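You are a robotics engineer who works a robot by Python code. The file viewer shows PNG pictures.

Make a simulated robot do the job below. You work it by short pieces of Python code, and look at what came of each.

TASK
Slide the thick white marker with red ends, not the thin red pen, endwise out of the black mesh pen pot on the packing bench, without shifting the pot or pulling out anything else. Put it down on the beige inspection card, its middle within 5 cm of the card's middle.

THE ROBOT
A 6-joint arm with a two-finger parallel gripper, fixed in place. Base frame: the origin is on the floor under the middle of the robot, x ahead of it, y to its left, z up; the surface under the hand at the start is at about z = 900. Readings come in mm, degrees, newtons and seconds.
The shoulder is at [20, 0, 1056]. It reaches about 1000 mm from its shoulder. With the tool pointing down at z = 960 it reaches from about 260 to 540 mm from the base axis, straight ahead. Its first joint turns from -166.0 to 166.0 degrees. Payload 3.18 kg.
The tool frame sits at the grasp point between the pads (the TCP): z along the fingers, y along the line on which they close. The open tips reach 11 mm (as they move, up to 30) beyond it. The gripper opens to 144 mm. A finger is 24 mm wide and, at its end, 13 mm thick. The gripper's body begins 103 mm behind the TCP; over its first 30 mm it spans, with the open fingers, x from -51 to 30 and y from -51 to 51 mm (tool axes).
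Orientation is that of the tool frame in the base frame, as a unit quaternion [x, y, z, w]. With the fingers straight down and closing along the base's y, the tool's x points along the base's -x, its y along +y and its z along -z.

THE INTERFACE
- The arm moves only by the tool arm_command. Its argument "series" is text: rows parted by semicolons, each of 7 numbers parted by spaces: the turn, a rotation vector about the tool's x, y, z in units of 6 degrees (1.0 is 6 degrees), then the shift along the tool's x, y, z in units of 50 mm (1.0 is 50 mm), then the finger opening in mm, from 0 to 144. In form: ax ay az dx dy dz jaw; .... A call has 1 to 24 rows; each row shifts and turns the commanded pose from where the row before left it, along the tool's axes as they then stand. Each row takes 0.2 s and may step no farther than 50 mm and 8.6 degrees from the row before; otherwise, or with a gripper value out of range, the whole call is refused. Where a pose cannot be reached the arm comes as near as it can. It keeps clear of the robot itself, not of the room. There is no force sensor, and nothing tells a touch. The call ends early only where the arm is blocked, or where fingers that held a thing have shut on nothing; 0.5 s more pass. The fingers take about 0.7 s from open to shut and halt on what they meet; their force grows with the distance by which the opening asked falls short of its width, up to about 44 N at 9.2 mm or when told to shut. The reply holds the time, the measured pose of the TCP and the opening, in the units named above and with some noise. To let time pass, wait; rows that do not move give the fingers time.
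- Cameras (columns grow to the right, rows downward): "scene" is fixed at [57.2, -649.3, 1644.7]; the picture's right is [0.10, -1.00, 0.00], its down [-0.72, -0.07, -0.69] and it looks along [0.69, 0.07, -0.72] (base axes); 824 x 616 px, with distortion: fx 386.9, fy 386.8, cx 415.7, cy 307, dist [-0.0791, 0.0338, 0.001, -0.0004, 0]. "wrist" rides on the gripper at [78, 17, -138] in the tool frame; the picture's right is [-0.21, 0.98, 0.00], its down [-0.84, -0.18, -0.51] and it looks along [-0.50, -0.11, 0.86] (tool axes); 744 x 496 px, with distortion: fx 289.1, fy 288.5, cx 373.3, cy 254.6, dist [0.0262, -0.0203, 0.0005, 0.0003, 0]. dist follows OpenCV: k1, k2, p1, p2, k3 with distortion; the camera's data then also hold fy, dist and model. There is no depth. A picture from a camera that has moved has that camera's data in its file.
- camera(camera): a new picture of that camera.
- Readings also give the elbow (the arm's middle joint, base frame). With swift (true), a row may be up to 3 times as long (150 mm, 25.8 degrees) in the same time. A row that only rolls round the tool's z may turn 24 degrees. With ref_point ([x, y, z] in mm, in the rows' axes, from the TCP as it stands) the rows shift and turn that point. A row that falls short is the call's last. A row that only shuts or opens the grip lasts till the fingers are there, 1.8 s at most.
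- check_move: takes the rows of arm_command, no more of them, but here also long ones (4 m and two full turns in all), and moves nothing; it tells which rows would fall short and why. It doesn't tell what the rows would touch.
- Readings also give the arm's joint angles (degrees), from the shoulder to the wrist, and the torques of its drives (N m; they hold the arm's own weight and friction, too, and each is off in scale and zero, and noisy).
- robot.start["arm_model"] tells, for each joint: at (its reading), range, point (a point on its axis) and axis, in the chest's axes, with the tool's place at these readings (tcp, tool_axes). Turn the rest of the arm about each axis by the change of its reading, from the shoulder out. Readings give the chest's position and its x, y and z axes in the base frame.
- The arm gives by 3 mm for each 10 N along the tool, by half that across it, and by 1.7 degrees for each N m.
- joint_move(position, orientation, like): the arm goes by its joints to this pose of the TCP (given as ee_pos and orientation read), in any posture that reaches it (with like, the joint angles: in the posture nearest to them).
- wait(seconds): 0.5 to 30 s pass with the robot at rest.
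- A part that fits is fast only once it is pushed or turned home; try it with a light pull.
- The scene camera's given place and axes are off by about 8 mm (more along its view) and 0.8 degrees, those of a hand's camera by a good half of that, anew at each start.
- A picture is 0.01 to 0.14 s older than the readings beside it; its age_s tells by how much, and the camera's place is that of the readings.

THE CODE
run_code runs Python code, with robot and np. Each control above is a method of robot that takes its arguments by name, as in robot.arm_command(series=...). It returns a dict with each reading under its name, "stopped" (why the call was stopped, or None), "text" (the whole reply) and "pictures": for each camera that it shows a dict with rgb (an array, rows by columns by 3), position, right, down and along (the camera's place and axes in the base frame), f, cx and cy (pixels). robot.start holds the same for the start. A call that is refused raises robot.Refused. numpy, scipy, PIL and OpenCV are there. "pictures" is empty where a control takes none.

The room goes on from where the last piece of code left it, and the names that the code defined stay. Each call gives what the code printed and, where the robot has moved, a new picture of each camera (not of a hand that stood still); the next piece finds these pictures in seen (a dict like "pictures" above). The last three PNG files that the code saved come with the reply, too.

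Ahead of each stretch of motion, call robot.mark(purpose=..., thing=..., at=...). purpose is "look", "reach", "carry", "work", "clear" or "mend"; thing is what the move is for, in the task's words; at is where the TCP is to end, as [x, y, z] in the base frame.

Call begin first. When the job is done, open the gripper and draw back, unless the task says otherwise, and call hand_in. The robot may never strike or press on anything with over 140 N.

Request:
begin()

```text
The code runs in /workdir/runs/start0.
t: 0.0
ee_pos: [428.0, -90.6, 958.1]
orientation: [0.001, 1.0, -0.001, 0.0]
gripper_width: 143.6
joint angles: [12.5, 16.1, 0.0, 116.8, 0.0, 47.1, -12.5]
joint torques: [0.36, -14.89, 2.13, -7.84, -0.29, 0.11, 0.26]
elbow: [164.0, -31.7, 1424.8]
chest position: [-0.2, -0.1, 1055.6]
chest axes: [[1.0, 0.0, 0.0], [0.0, 1.0, 0.0], [0.0, 0.0, 1.0]]
at 0 s; pictures: scene, wrist
```

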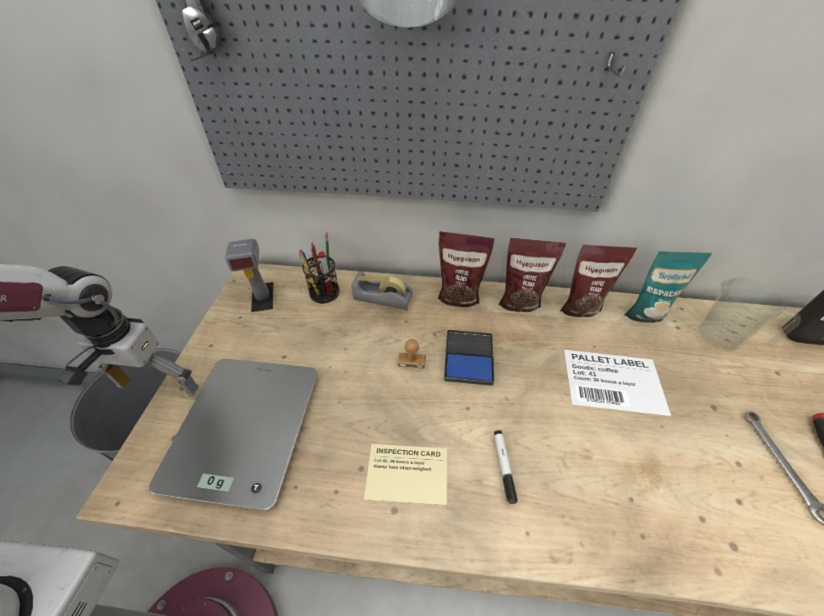

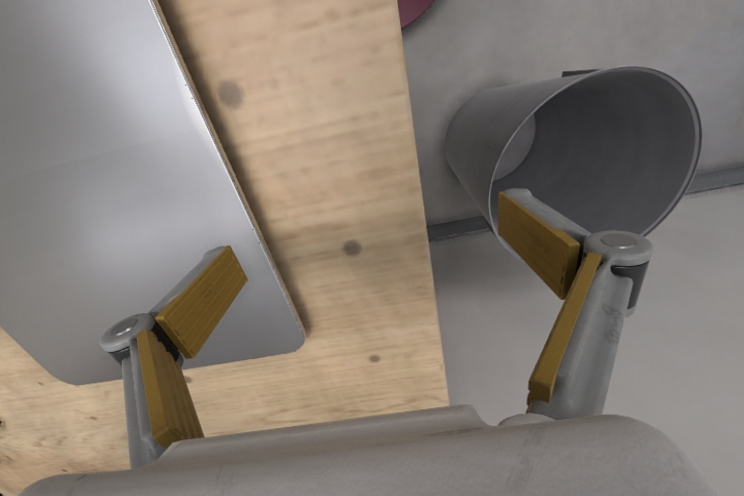

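```python
import numpy as np, cv2
from PIL import Image
s=robot.start
for k,v in s.items():
    if k!='pictures': print(k,v)
for c,p in s['pictures'].items():
    print(c,{k:v for k,v in p.items() if k!='rgb'})
sc=s['pictures']['scene']
im=Image.fromarray(sc['rgb'])
im.crop((280,215,370,315)).resize((900,1000),Image.LANCZOS).save('a.png')
```

```text
stopped None
text t: 0.0
ee_pos: [428.0, -90.6, 958.1]
orientation: [0.001, 1.0, -0.001, 0.0]
gripper_width: 143.6
joint angles: [12.5, 16.1, 0.0, 116.8, 0.0, 47.1, -12.5]
joint torques: [0.36, -14.89, 2.13, -7.84, -0.29, 0.11, 0.26]
elbow: [164.0, -31.7, 1424.8]
chest position: [-0.2, -0.1, 1055.6]
chest axes: [[1.0, 0.0, 0.0], [0.0, 1.0, 0.0], [0.0, 0.0, 1.0]]
t 0.0
ee_pos [428.0, -90.6, 958.1]
orientation [0.001, 1.0, -0.001, 0.0]
gripper_width 143.6
joint angles [12.5, 16.1, 0.0, 116.8, 0.0, 47.1, -12.5]
joint torques [0.36, -14.89, 2.13, -7.84, -0.29, 0.11, 0.26]
elbow [164.0, -31.7, 1424.8]
chest position [-0.2, -0.1, 1055.6]
chest axes [[1.0, 0.0, 0.0], [0.0, 1.0, 0.0], [0.0, 0.0, 1.0]]
arm_model {'at': [12.46, 16.12, 0.0, 116.78, 0.0, 47.11, -12.46], 'range': [[-164.0, 164.0], [-84.0, 118.0], [0.0, 0.0], [2.0, 147.0], [-164.0, 164.0], [-115.0, 55.0], [-172.0, 172.0]], 'point': [[20.0, 0.0, -168.4], [20.0, 0.0, 0.0], [52.0, -7.1, 113.4], [162.6, -31.5, 367.4], [265.1, -54.1, 322.1], [428.8, -90.3, 166.3], [428.7, -90.3, 96.3]], 'axis': [[0.0, 0.0, -1.0], [0.2157, 0.9765, 0.0], [0.0, 0.0, 0.0], [0.2157, 0.9765, 0.0], [0.7153, -0.158, -0.6807], [0.2157, 0.9765, 0.0], [-0.0001, 0.0, -1.0]], 'slides': [False, False, False, False, False, False, False], 'tcp': [428.7, -90.3, -99.7], 'tool_axes': [[-1.0, -0.0001, 0.0001], [-0.0001, 1.0, 0.0], [-0.0001, 0.0, -1.0]]}
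scene {'position': array([  57.2, -649.3, 1644.7]), 'right': array([ 0.0973, -0.9953,  0.    ]), 'down': array([-0.72  , -0.0704, -0.6904]), 'along': array([ 0.6872,  0.0672, -0.7234]), 'f': 386.9, 'cx': 415.7, 'cy': 307.0, 'fy': 386.8, 'dist': array([-0.0791,  0.0338,  0.001 , -0.0004,  0.    ]), 'model': 'radial', 'age_s': 0.041}
wrist {'position': array([ 350.9,  -72.8, 1095. ]), 'right': array([ 2.076e-01,  9.782e-01, -2.000e-04]), 'down': array([ 0.8427, -0.1788,  0.5079]), 'along': array([ 0.4968, -0.1056, -0.8614]), 'f': 289.1, 'cx': 373.3, 'cy': 254.6, 'fy': 288.5, 'dist': array([ 0.0262, -0.0203,  0.0005,  0.0003,  0.    ]), 'model': 'radial', 'age_s': 0.033}
at 0 s; pictures: a.png
```

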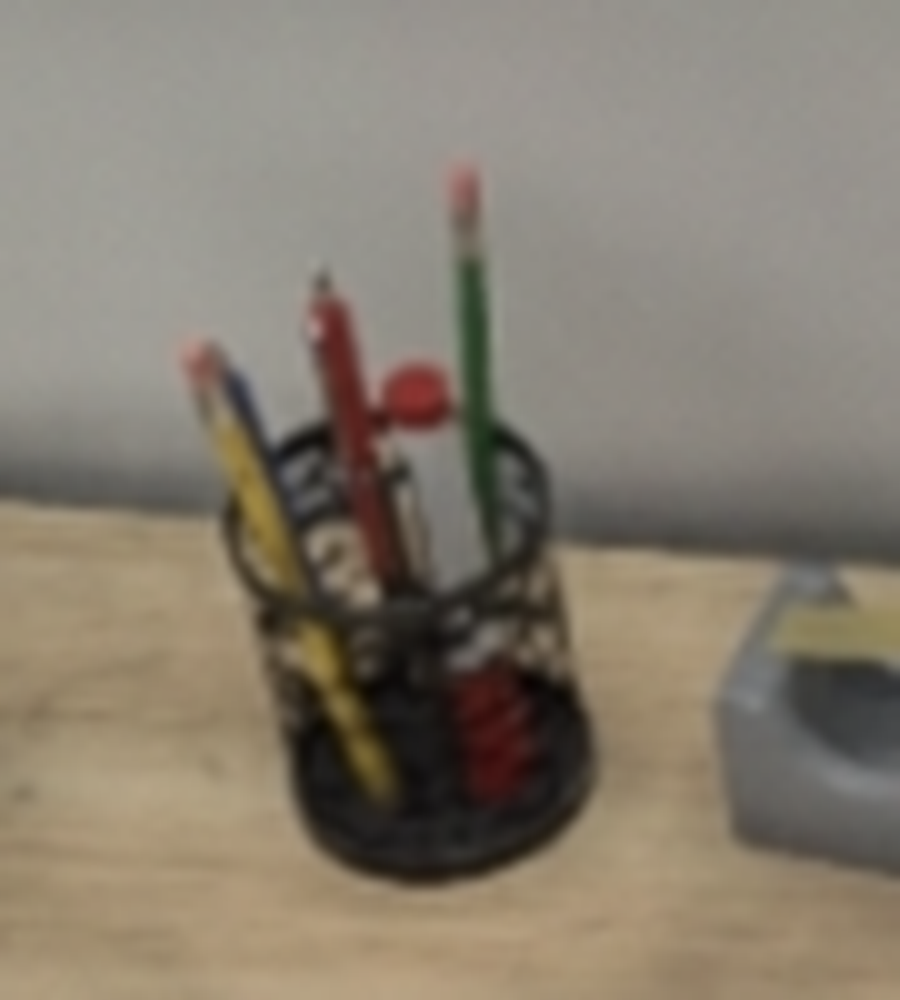

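```python
from scipy.spatial.transform import Rotation as Rot
def KD(p):
    return np.array([[p['f'],0,p['cx']],[0,p['fy'],p['cy']],[0,0,1.]]), np.array(p['dist'],float)
def ray(p,u,v):
    K,D=KD(p)
    x,y=cv2.undistortPoints(np.array([[[u,v]]],float),K,D)[0,0]
    d=x*np.array(p['right'])+y*np.array(p['down'])+np.array(p['along'])
    return np.array(p['position'],float), d/np.linalg.norm(d)
def onz(p,u,v,z):
    o,d=ray(p,u,v); return o+d*(z-o[2])/d[2]
def proj(p,P):
    K,D=KD(p)
    P=np.atleast_2d(np.array(P,float))-p['position']
    C=np.stack([P@p['right'],P@p['down'],P@p['along']],1)
    return cv2.projectPoints(C,np.zeros(3),np.zeros(3),K,D)[0][:,0]
def avg(cam,n=8):
    ps=[robot.camera(camera=cam)['pictures'][cam] for i in range(n)]
    p=dict(ps[-1]); p['rgb']=np.mean([q['rgb'].astype(float) for q in ps],0).round().astype(np.uint8)
    for k in ['position','right','down','along']: p[k]=np.mean([q[k] for q in ps],0)
    return p
def crop(p,box,sc,name,grid=10,gamma=1.0):
    rgb=p['rgb'] if isinstance(p,dict) else p
    x0,y0,x1,y1=box
    a=(255*(rgb[y0:y1,x0:x1]/255.)**gamma).astype(np.uint8)
    a=cv2.resize(a,None,fx=sc,fy=sc,interpolation=cv2.INTER_CUBIC)
    a=np.ascontiguousarray(a)
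    if grid:
        for x in range((x0//grid+1)*grid,x1,grid):
            X=int((x-x0+.5)*sc); cv2.line(a,(X,0),(X,8),(0,255,255),1); cv2.putText(a,str(x),(X-12,20),0,0.4,(0,255,255),1)
        for y in range((y0//grid+1)*grid,y1,grid):
            Y=int((y-y0+.5)*sc); cv2.line(a,(0,Y),(8,Y),(0,255,255),1); cv2.putText(a,str(y),(10,Y+4),0,0.4,(0,255,255),1)
    if name: Image.fromarray(a).save(name)
    return a
S0=avg('scene',12)
crop(S0,(285,220,360,315),11,'a.png',gamma=0.8)
crop(S0,(140,320,560,540),3,'b.png',grid=20)
for n,(u,v) in dict(potbase=(324,292),c1=(371,444),c2=(447,448),c3=(447,504),c4=(364,499),bl=(77,516),back=(350,270),back2=(280,265),scanner=(262,296),tape=(382,300),stamp=(411,362),pad=(469,357),blk1=(498,431),blk2=(512,502),sc1=(217,359),sc2=(318,368),sc3=(273,510),sc4=(149,490)).items():
    print(n,onz(S0,u,v,900).round(0))
```

```text
potbase [ 797. -321.  900.]
c1 [ 378. -528.  900.]
c2 [ 385. -680.  900.]
c3 [ 279. -685.  900.]
c4 [ 273. -533.  900.]
bl [186. -21. 900.]
back [ 896. -373.  900.]
back2 [ 899. -158.  900.]
scanner [ 765. -153.  900.]
tape [ 782. -487.  900.]
stamp [ 586. -587.  900.]
pad [ 614. -722.  900.]
blk1 [ 431. -783.  900.]
blk2 [ 293. -803.  900.]
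sc1 [ 547. -122.  900.]
sc2 [ 547. -373.  900.]
sc3 [ 236. -373.  900.]
sc4 [ 242. -126.  900.]
at 0 s; pictures: a.png, b.png
```

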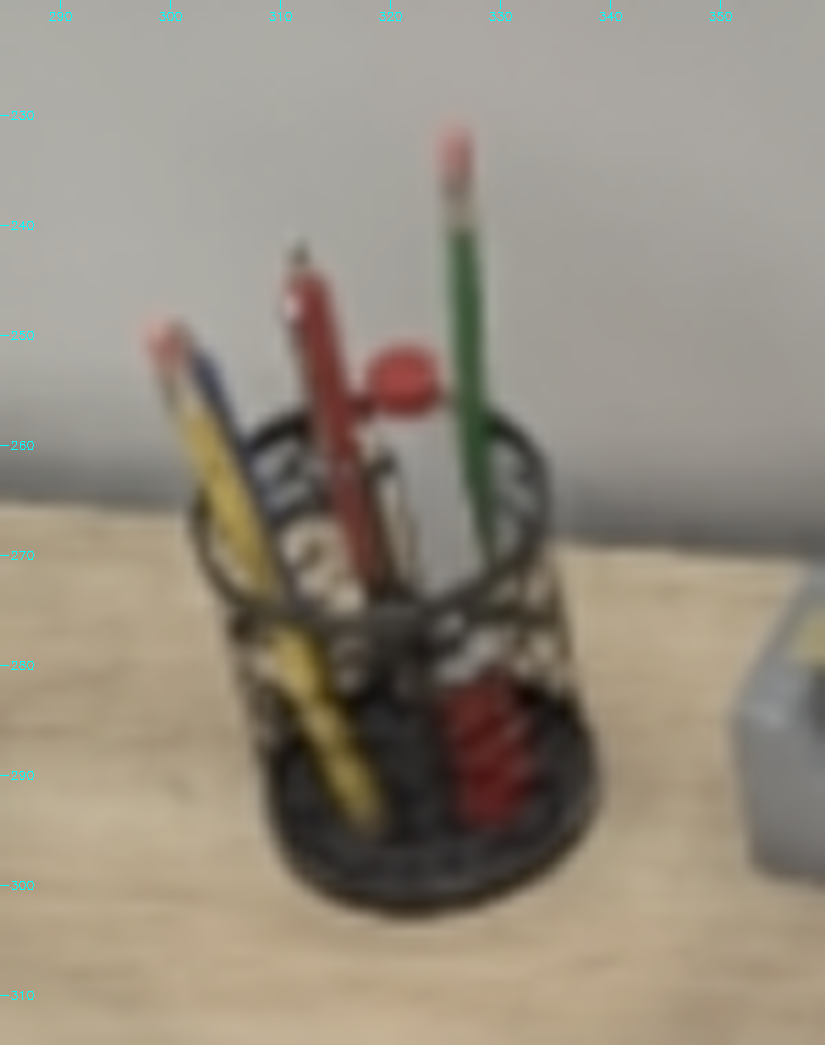

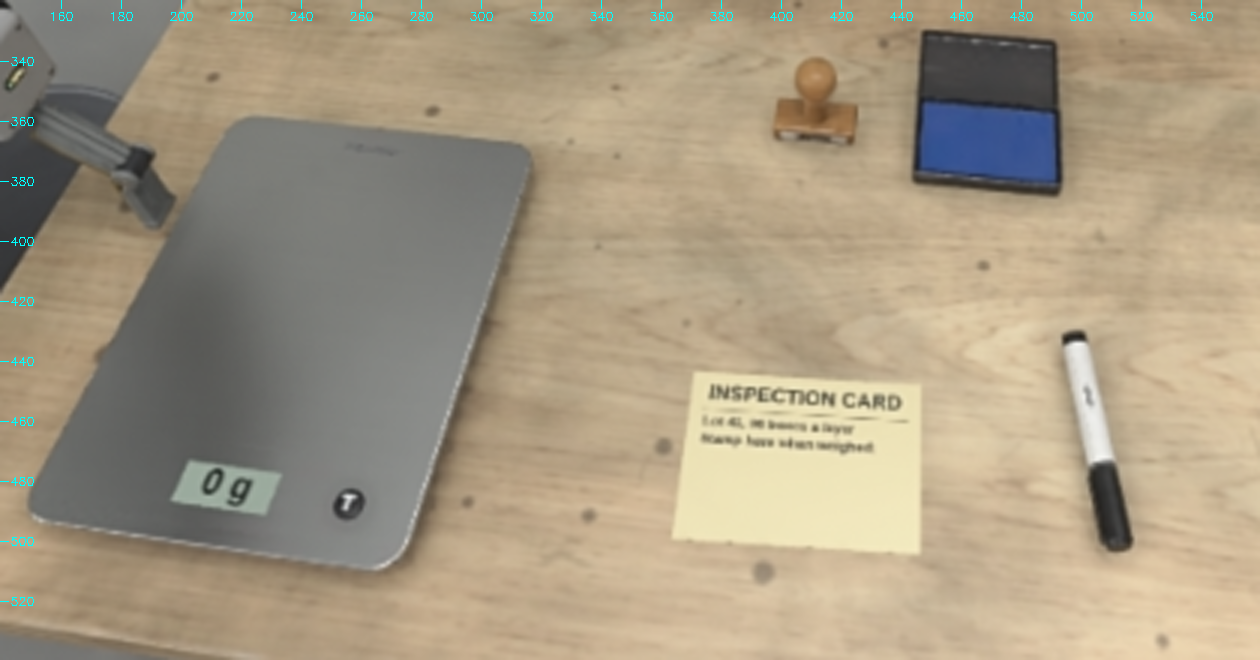

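```python
from scipy.optimize import least_squares
AM=robot.start['arm_model']; CH=np.array([0,0,1056.])
def FK(q,full=False):
    R=np.eye(3); t=np.zeros(3); pts=[]
    for i in range(7):
        ax=np.array(AM['axis'][i],float); pt=np.array(AM['point'][i],float)
        pts.append(R@pt+t+CH)
        if np.linalg.norm(ax)<.5: continue
        Ri=Rot.from_rotvec(ax/np.linalg.norm(ax)*np.radians(q[i]-AM['at'][i])).as_matrix()
        t=R@(pt-Ri@pt)+t; R=R@Ri
    P=R@np.array(AM['tcp'])+t+CH; Rt=R@np.array(AM['tool_axes']).T
    return (P,Rt,pts) if full else (P,Rt)
IDX=[0,1,3,4,5,6]; RG=np.array(AM['range'])[IDX]
def IK(P,R,q0):
    def f(x):
        q=np.zeros(7); q[IDX]=x; p,r=FK(q)
        return np.r_[p-P,200*Rot.from_matrix(r@R.T).as_rotvec()]
    x0=np.clip(np.array(q0,float)[IDX],RG[:,0]+.01,RG[:,1]-.01)
    r=least_squares(f,x0,bounds=(RG[:,0],RG[:,1])); q=np.zeros(7); q[IDX]=r.x
    return q,np.linalg.norm(r.fun)
def ori(az,pitch,roll=0):
    a,p=np.radians([az,pitch])
    z=np.array([np.cos(a)*np.cos(p),np.sin(a)*np.cos(p),-np.sin(p)]); y=np.array([-np.sin(a),np.cos(a),0]); x=np.cross(y,z)
    return np.stack([x,y,z],1)@Rot.from_euler('z',roll,degrees=True).as_matrix()
print(FK(robot.start['joint angles']))
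pb=onz(S0,324,292,902); print(pb)
for z in (985,990,995,1000,1005): print(z,onz(S0,318.2,266.5,z).round(1),np.linalg.norm(onz(S0,302,268,z)-onz(S0,334.5,264.5,z)))
mb=onz(S0,329.3,292.5,906); print('mb',mb)
for z in (1020,1030,1040,1050): t=onz(S0,321.2,253.3,z); print('mt',t.round(0),np.linalg.norm(t-mb))
for n,(u,v) in dict(green=(326,232),red=(311.8,242),yel=(299.5,249.5),blue=(301.5,250)).items():
    print(n,[onz(S0,u,v,z).round(0) for z in (1040,1060,1080,1095)])
for z in (1040,1060,1080): print('scanner',onz(S0,241,245,z).round())
for pitch in (20,30,40,50):
    for z in (1025,1150):
        print(pitch,z,*[np.round(a,1) for a in IK(np.array([795,-335,z]),ori(-23,pitch),[23,40,0,60,0,0,0])])
print(robot.check_move(series="0 1 0 0 0 -1 100; 0 1 0 0 0 -1 100")['text'])
```

```text
(array([428.55696768, -90.56758491, 956.3509414 ]), array([[-1.00000000e+00, -9.99967895e-05,  7.03983940e-05],
       [-9.99994445e-05,  9.99999999e-01, -3.76944266e-05],
       [-7.03946247e-05, -3.77114661e-05, -1.00000000e+00]]))
[ 795.26909117 -322.07302925  902.        ]
985 [ 805.9 -317.9  985. ] 85.20573846586488
990 [ 800.2 -320.4  990. ] 84.55994690556567
995 [ 794.6 -322.9  995. ] 83.91415534526662
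1000 [ 788.9 -325.4 1000. ] 83.26836378496749
1005 [ 783.2 -327.9 1005. ] 82.62257222466846
mb [ 790.75232822 -338.97761345  906.        ]
mt [ 818. -329. 1020.] 117.7567274644998
mt [ 806. -334. 1030.] 125.06814986463577
mt [ 794. -339. 1040.] 134.0412956023462
mt [ 782. -344. 1050.] 144.36664196318404
green [array([ 885., -327., 1040.]), array([ 857., -338., 1060.]), array([ 830., -349., 1080.]), array([ 809., -357., 1095.])]
red [array([ 838., -302., 1040.]), array([ 812., -313., 1060.]), array([ 786., -325., 1080.]), array([ 767., -333., 1095.])]
yel [array([ 804., -279., 1040.]), array([ 780., -292., 1060.]), array([ 755., -304., 1080.]), array([ 736., -313., 1095.])]
blue [array([ 803., -285., 1040.]), array([ 778., -297., 1060.]), array([ 753., -309., 1080.]), array([ 735., -318., 1095.])]
scanner [ 810. -119. 1040.]
scanner [ 785. -136. 1060.]
scanner [ 760. -154. 1080.]
20 1025 [ 23.5  46.2   0.   83.4  -1.5 -19.5   1.2] 0.0
20 1150 [23.5 37.8  0.  76.3 -7.  -4.1  6.8] 0.0
30 1025 [ 23.5  45.6   0.   76.3 -12.9  -2.   12.6] 0.0
30 1150 [23.5 39.4  0.  66.   1.8 14.6 -2. ] 0.0
40 1025 [23.5 47.5  0.  65.7  1.3 16.8 -1.6] 0.0
40 1150 [23.5 44.2  0.  50.6  0.7 35.2 -0.9] 0.0
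50 1025 [23.5 52.8  0.  49.6  0.5 37.6 -0.8] 0.0
50 1150 [23.5 52.1  0.  31.   0.4 55.  -0.6] 7.6
would fall short: row 1, 2 (row 1: joint 5 at its end (1 is at the shoulder); short by 24.0 mm and 3.0 degrees; no clear posture reaches the last pose from here; it does with the tool turned by [-29.0, 0.0, 6.0] degrees about the base axes)
at 0 s; pictures: scene, wrist
```

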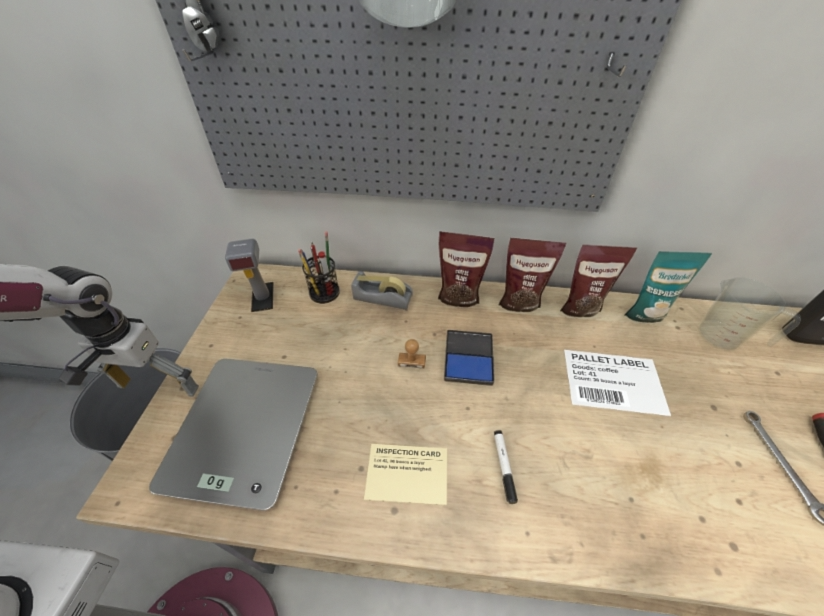

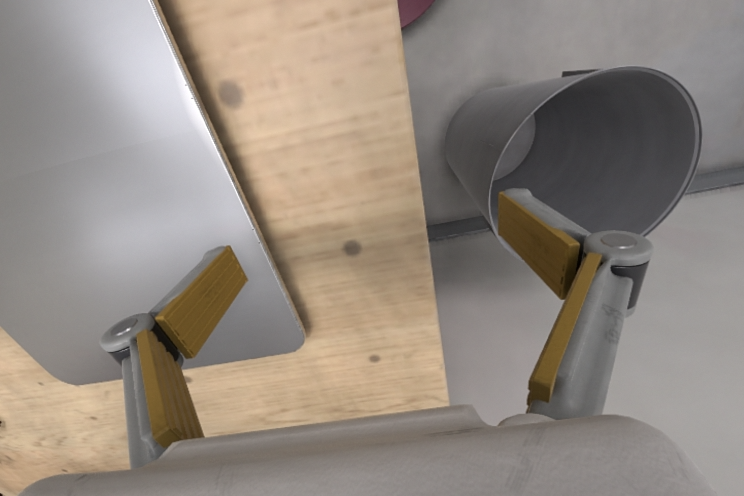

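```python
from scipy.spatial.transform import Slerp
cur=dict(P=np.array(robot.start['ee_pos']),R=Rot.from_quat(robot.start['orientation']).as_matrix(),jaw=144.,q=np.array(robot.start['joint angles']))
def rows(poses,P=None,R=None):
    P=cur['P'] if P is None else P; R=cur['R'] if R is None else R
    out=[]
    for p,r,j in poses:
        rv=np.degrees(Rot.from_matrix(R.T@r).as_rotvec())/6; d=R.T@(p-P)/50
        out.append(' '.join('%.4f'%a for a in np.r_[rv,d])+' %.1f'%j); P,R=p,r
    return '; '.join(out)
def ease(n,a=0.25):
    t=(np.arange(n)+.5)/n; v=np.minimum(1,np.minimum(t,1-t)/a); return np.cumsum(v)/v.sum()
def line(P1,R1,j1,n,P0=None,R0=None,j0=None,ctrl=None):
    P0=cur['P'] if P0 is None else P0; R0=cur['R'] if R0 is None else R0; j0=cur['jaw'] if j0 is None else j0
    P1=np.array(P1,float); sl=Slerp([0,1],Rot.from_matrix([R0,R1])); c=(P0+P1)/2 if ctrl is None else np.array(ctrl,float)
    return [((1-s)**2*P0+2*s*(1-s)*c+s*s*P1,sl(min(s,1)).as_matrix(),j0+(j1-j0)*s) for s in ease(n)]
def show(poses,q=None):
    q=cur['q'] if q is None else q; P,R=cur['P'],cur['R']
    for p,r,j in poses:
        q,e=IK(p,r,q); print(p.round(0),q.round(0),'err %.1f'%e,'step %.1f %.1f'%(np.linalg.norm(p-P),np.degrees(Rot.from_matrix(R.T@r).magnitude())),round(j)); P,R=p,r
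    return q
def go(poses,**kw):
    r=robot.arm_command(series=rows(poses),**kw)
    cur['P'],cur['R'],cur['jaw']=poses[-1]; cur['q']=np.array(r['joint angles'])
    print(r['text']); print('stopped',r['stopped'])
    print('err',(np.array(r['ee_pos'])-cur['P']).round(1),np.degrees(Rot.from_matrix(cur['R'].T@Rot.from_quat(r['orientation']).as_matrix()).as_rotvec()).round(2))
    return r
W0=avg('wrist',6)
path=line([682,-290,1112],ori(-23,43),50,14,ctrl=[510,-160,1060])
show(path); print(robot.check_move(series=rows(path))['text'])
```

```text
[430. -92. 961.] [ 13.  16.   0. 117.  -0.  47. -12.] err 0.0 step 4.0 0.7 143
[437. -98. 969.] [ 13.  15.   0. 116.  -0.  46. -12.] err 0.0 step 12.1 2.1 139
[ 449. -108.  982.] [ 14.  14.   0. 115.   0.  45. -11.] err 0.0 step 20.6 3.5 133
[ 468. -123. 1000.] [ 16.  13.   0. 114.   0.  43. -11.] err 0.0 step 29.6 4.9 124
[ 488. -140. 1017.] [ 17.  12.   0. 112.   1.  41. -10.] err 0.0 step 30.7 4.9 115
[ 509. -157. 1033.] [ 18.  12.   0. 110.   1.  38. -10.] err 0.0 step 31.9 4.9 106
[ 532. -175. 1048.] [ 19.  13.   0. 108.   1.  36.  -9.] err 0.0 step 33.2 4.9 97
[ 557. -195. 1062.] [ 20.  14.   0. 105.   2.  33.  -9.] err 0.0 step 34.5 4.9 88
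[ 584. -215. 1075.] [ 21.  16.   0. 102.   2.  29.  -8.] err 0.0 step 36.0 4.9 79
[ 612. -237. 1087.] [22. 18.  0. 99.  3. 26. -7.] err 0.0 step 37.5 4.9 70
[ 641. -259. 1099.] [23. 21.  0. 94.  3. 23. -5.] err 0.0 step 39.0 4.9 61
[ 664. -276. 1106.] [24. 24.  0. 91.  2. 21. -4.] err 0.0 step 28.9 3.5 55
[ 677. -286. 1111.] [24. 25.  0. 89.  2. 20. -3.] err 0.0 step 17.7 2.1 51
[ 682. -290. 1112.] [24. 26.  0. 88.  2. 19. -2.] err 0.0 step 6.0 0.7 50
every row is in reach
at 0 s; pictures: scene, wrist
```

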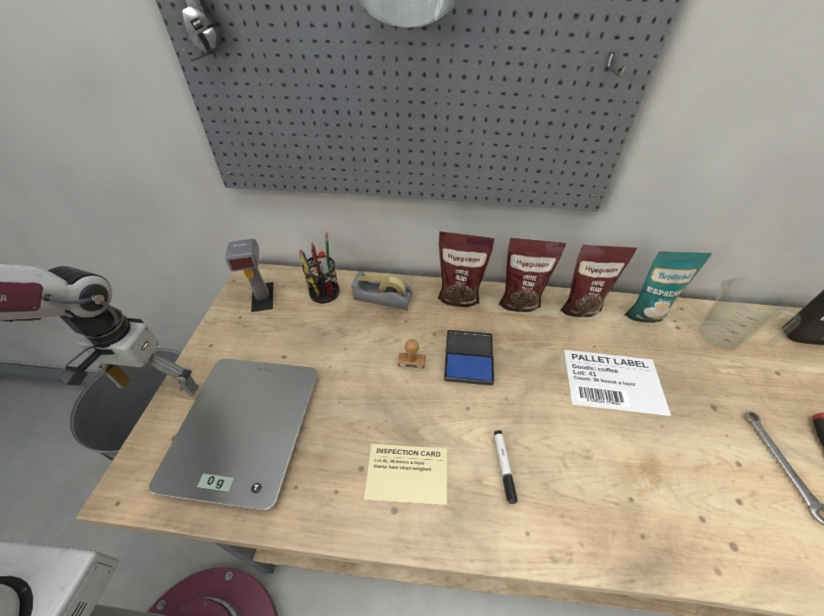

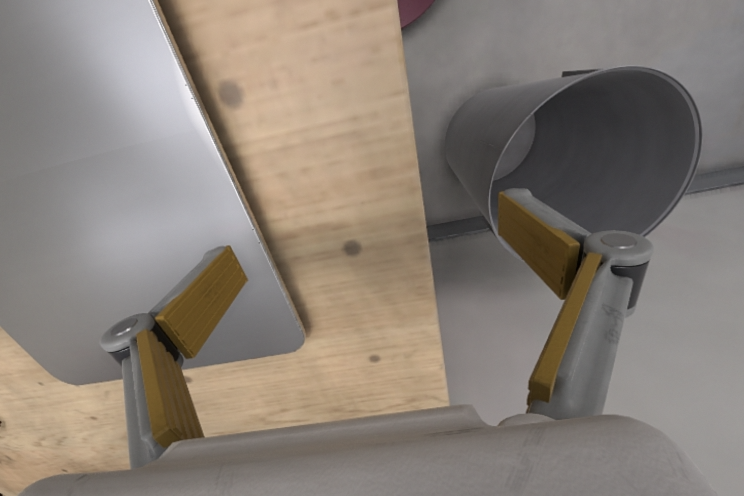

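```python
robot.mark(purpose='reach',thing='thick white marker with red ends',at=[682,-290,1112])
r=go(path)
W1=avg('wrist',10); S1=avg('scene',10)
print({k:v for k,v in W1.items() if k!='rgb'})
print(proj(W1,[[795,-322,900],[795,-339,1040]]))
```

```text
t: 3.4
ee_pos: [683.0, -287.9, 1109.9]
orientation: [0.182, 0.899, -0.078, 0.39]
gripper_width: 50.7
joint angles: [23.7, 25.8, 0.0, 88.2, 1.6, 19.1, -2.0]
joint torques: [0.11, -20.31, 2.23, -10.68, -0.37, -1.22, 0.32]
elbow: [209.0, -83.1, 1392.7]
joints allow a turn about the tool's z of: [170.0, -170.0]
chest position: [-0.2, -0.1, 1055.6]
chest axes: [[1.0, 0.0, 0.0], [0.0, 1.0, 0.0], [0.0, 0.0, 1.0]]
stopped None
err [ 1.   2.1 -2.1] [-0.18  0.12 -0.03]
{'position': array([ 547.4, -212.9, 1147.8]), 'right': array([0.5141, 0.8443, 0.1519]), 'down': array([ 0.1197, -0.246 ,  0.9618]), 'along': array([ 0.8494, -0.4762, -0.2275]), 'f': 289.1, 'cx': 373.3, 'cy': 254.6, 'fy': 288.5, 'dist': array([ 0.0262, -0.0203,  0.0005,  0.0003,  0.    ]), 'model': 'radial', 'age_s': 0.032}
[[371.08080549  89.03482121]
 [377.66649928 212.49334972]]
at 3 s; pictures: scene, wrist
```

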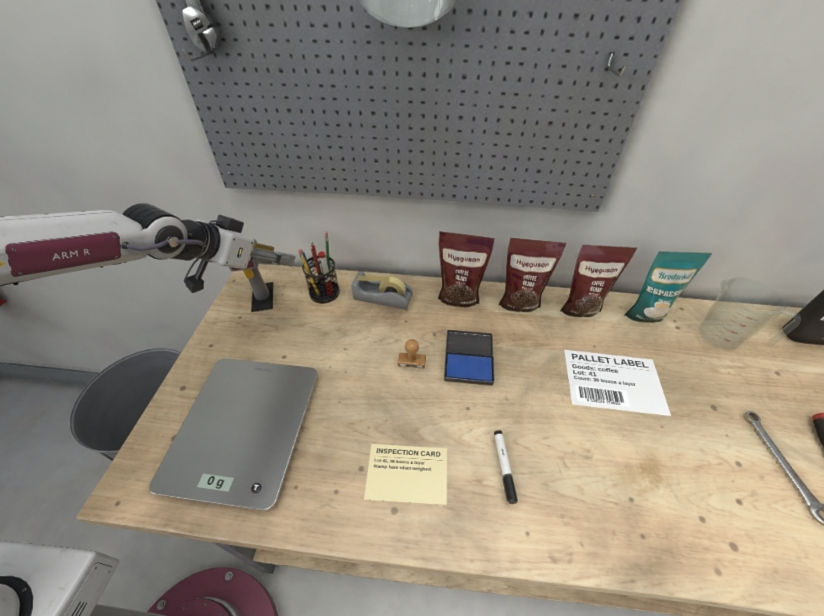

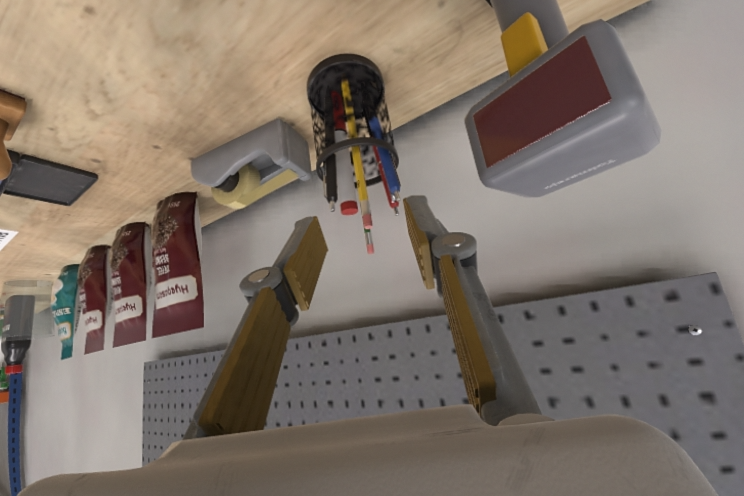

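```python
crop(W1,(280,40,430,270),5,'a.png',gamma=0.7)
crop(S1,(170,195,360,315),6,'b.png',gamma=0.8)
crop(S0,(40,280,220,420),6,'c.png',gamma=0.8)
print(proj(S1,[r['ee_pos']]), proj(S0,[robot.start['ee_pos']]))
```

```text
[[279.69367658 258.46792185]] [[168.09780701 387.00292918]]
at 3 s; pictures: a.png, b.png, c.png
```

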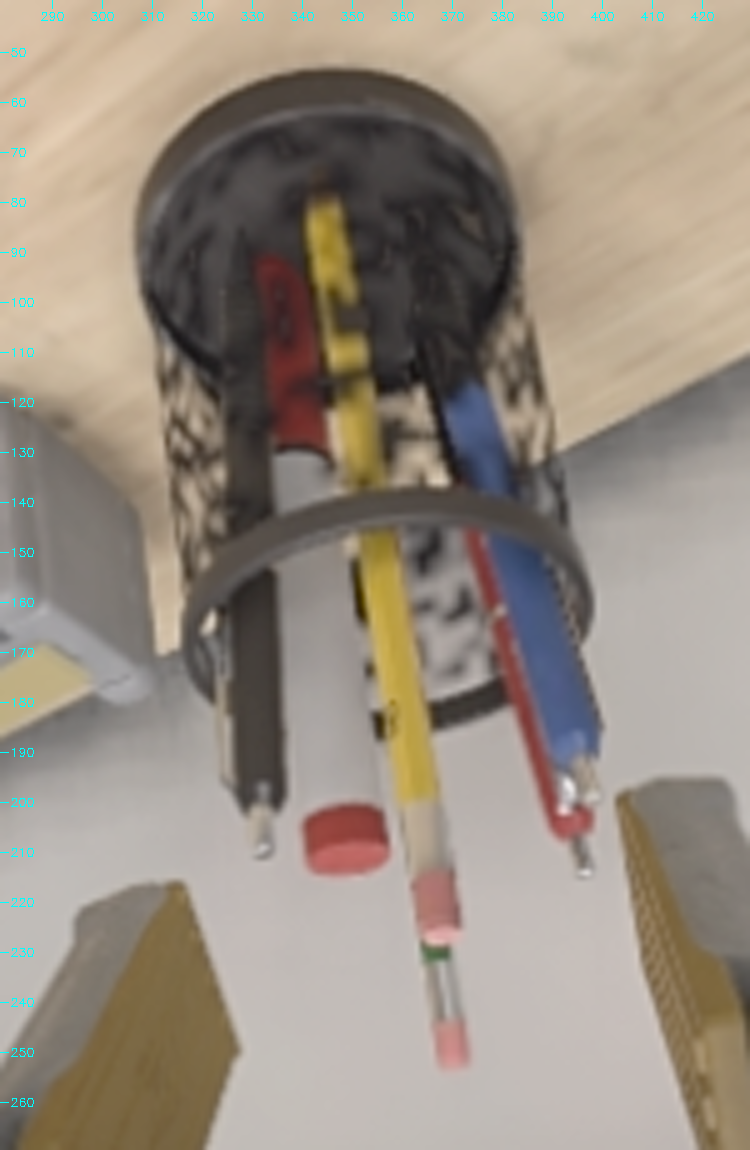

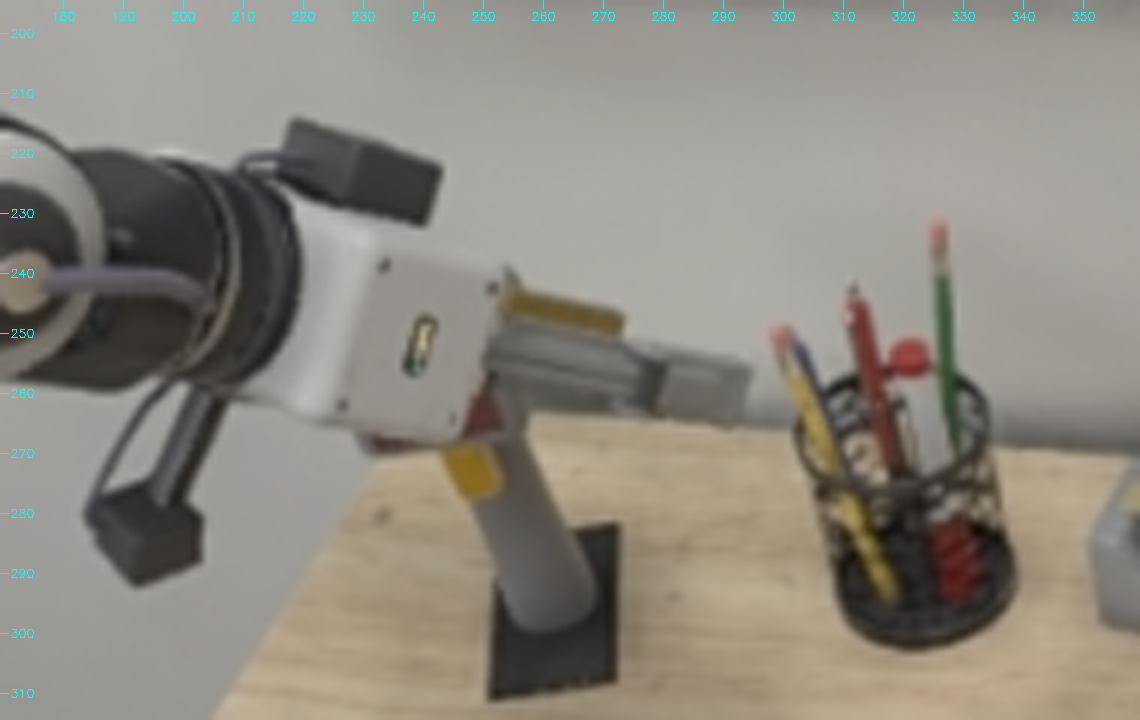

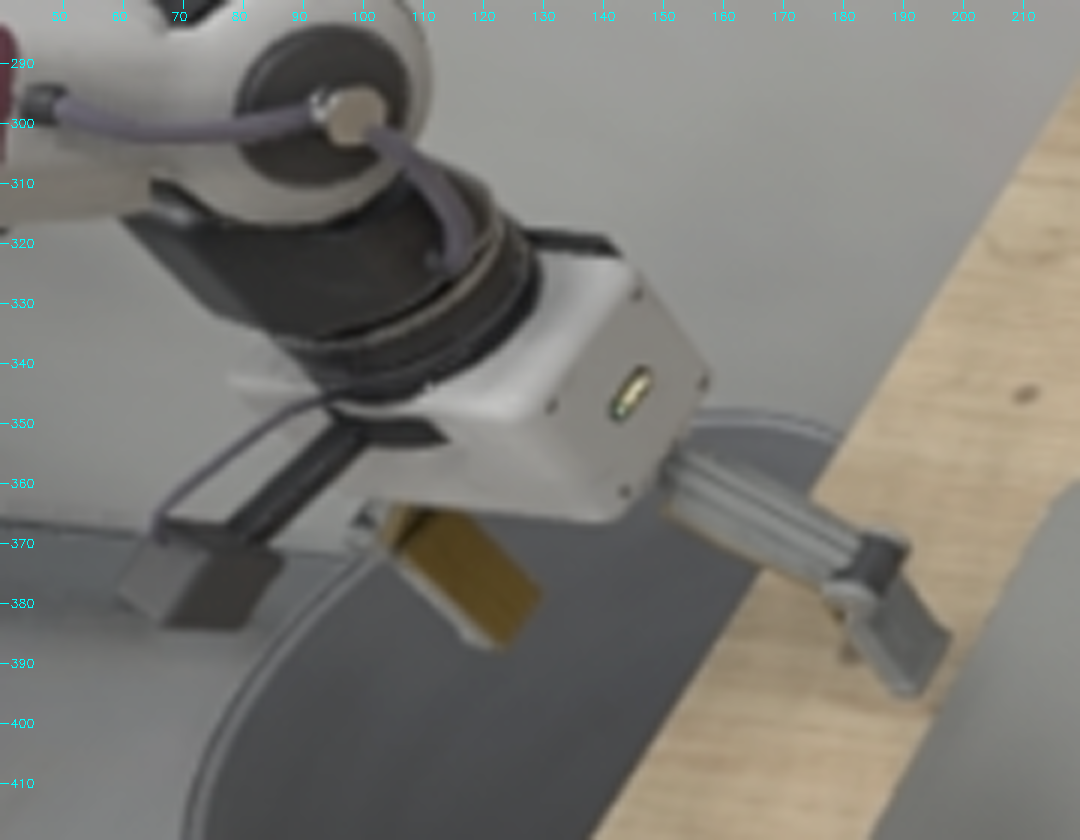

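```python
crop(W1,(0,0,372,400),3,'a.png',gamma=0.8,grid=20)
crop(W1,(372,0,744,400),3,'b.png',gamma=0.8,grid=20)
crop(S0,(200,170,640,400),3,'c.png',gamma=0.8,grid=20)
```

```text
at 3 s; pictures: a.png, b.png, c.png
```

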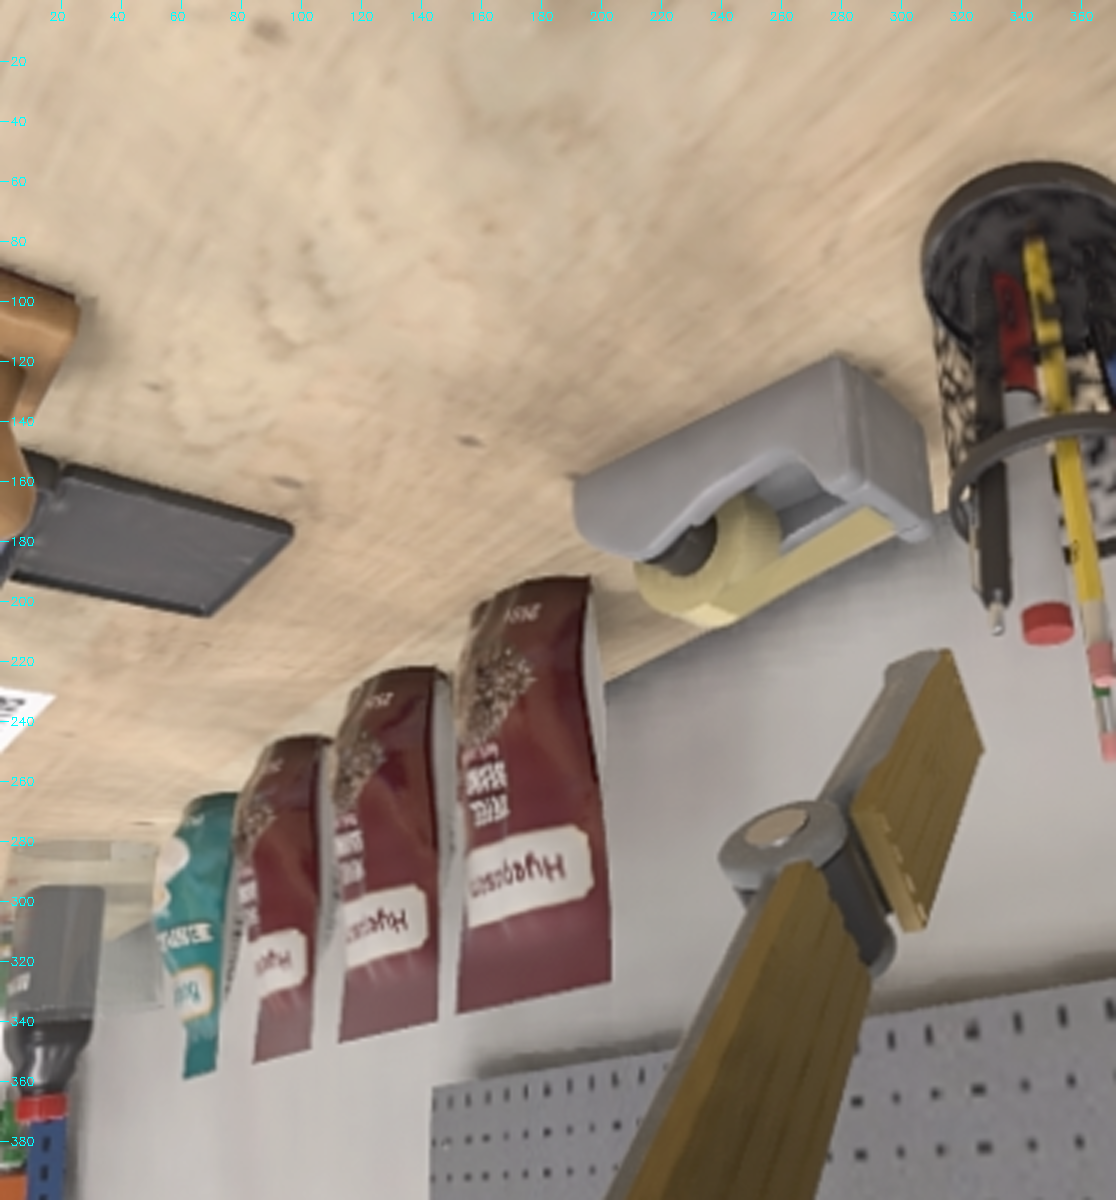

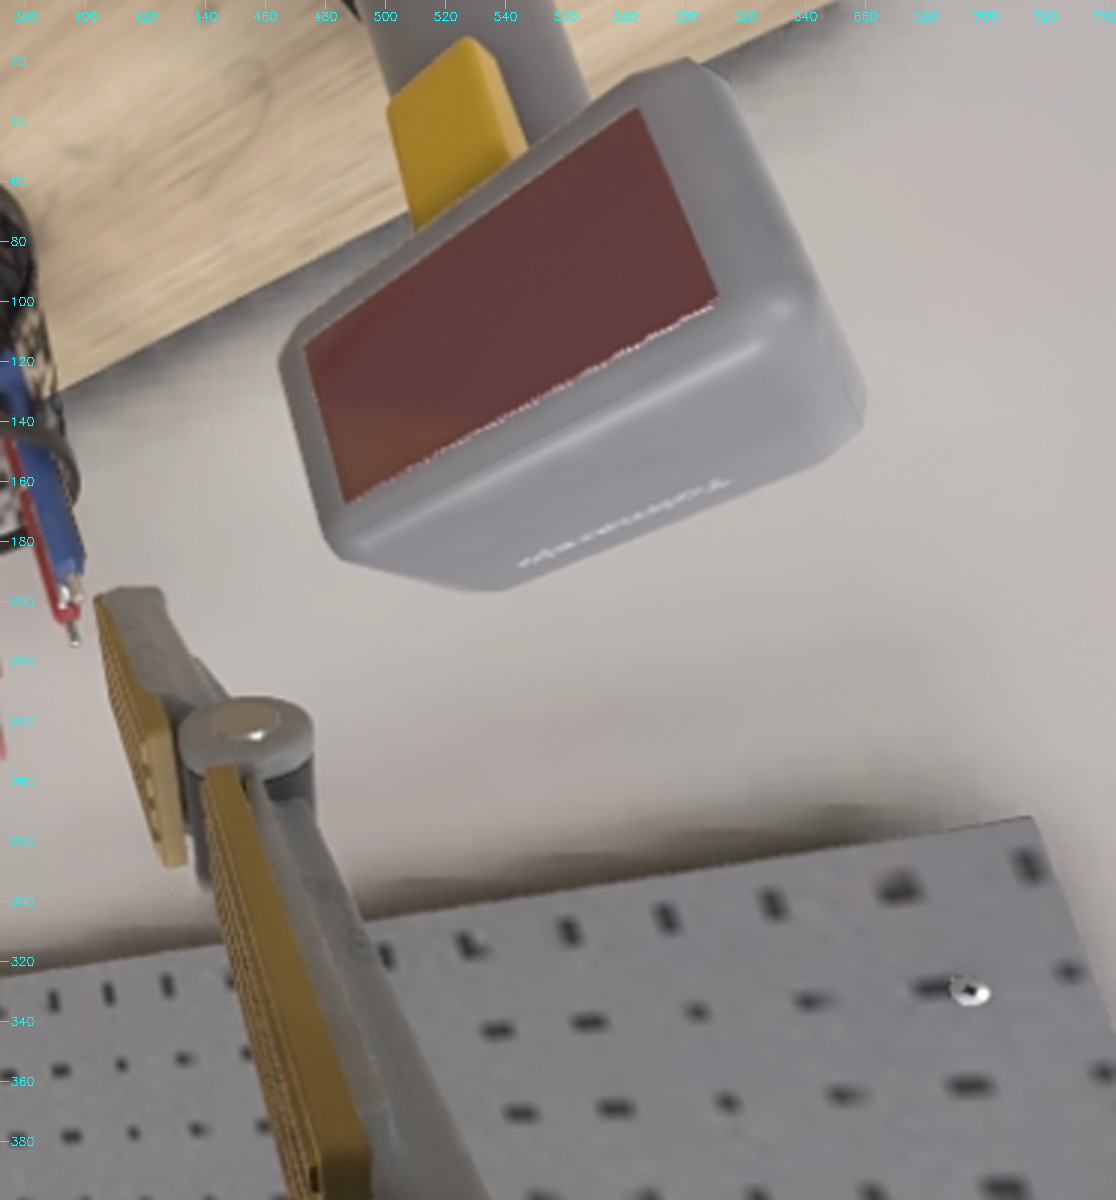

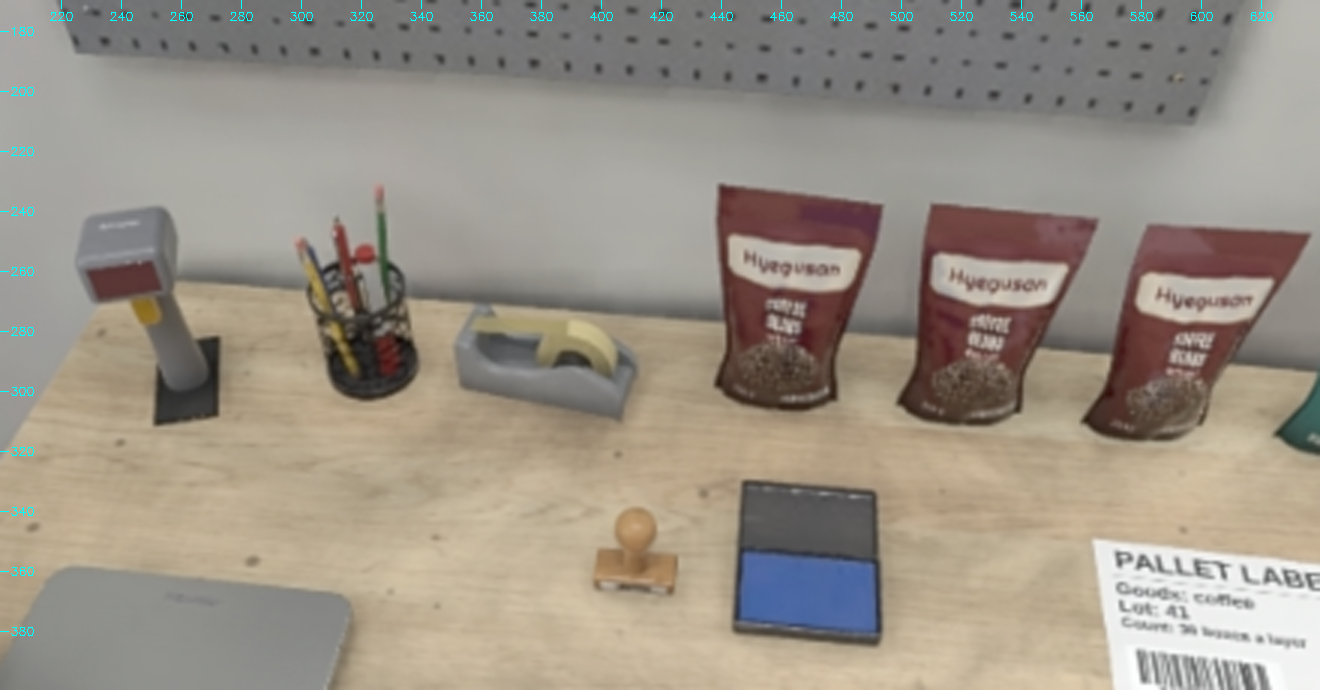

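```python
a=np.hstack([crop(W0,(140,225,270,370),5,None,gamma=.7),crop(W0,(475,170,605,315),5,None,gamma=.7)]); Image.fromarray(a).save('a.png')
crop(W1,(270,180,450,320),7,'b.png',gamma=.7)
a=np.hstack([crop(S0,(292,226,342,306),13,None,gamma=.7,grid=5),crop(W1,(318,180,408,260),13,None,gamma=.8,grid=5)]); Image.fromarray(a).save('c.png')
```

```text
at 3 s; pictures: a.png, b.png, c.png
```

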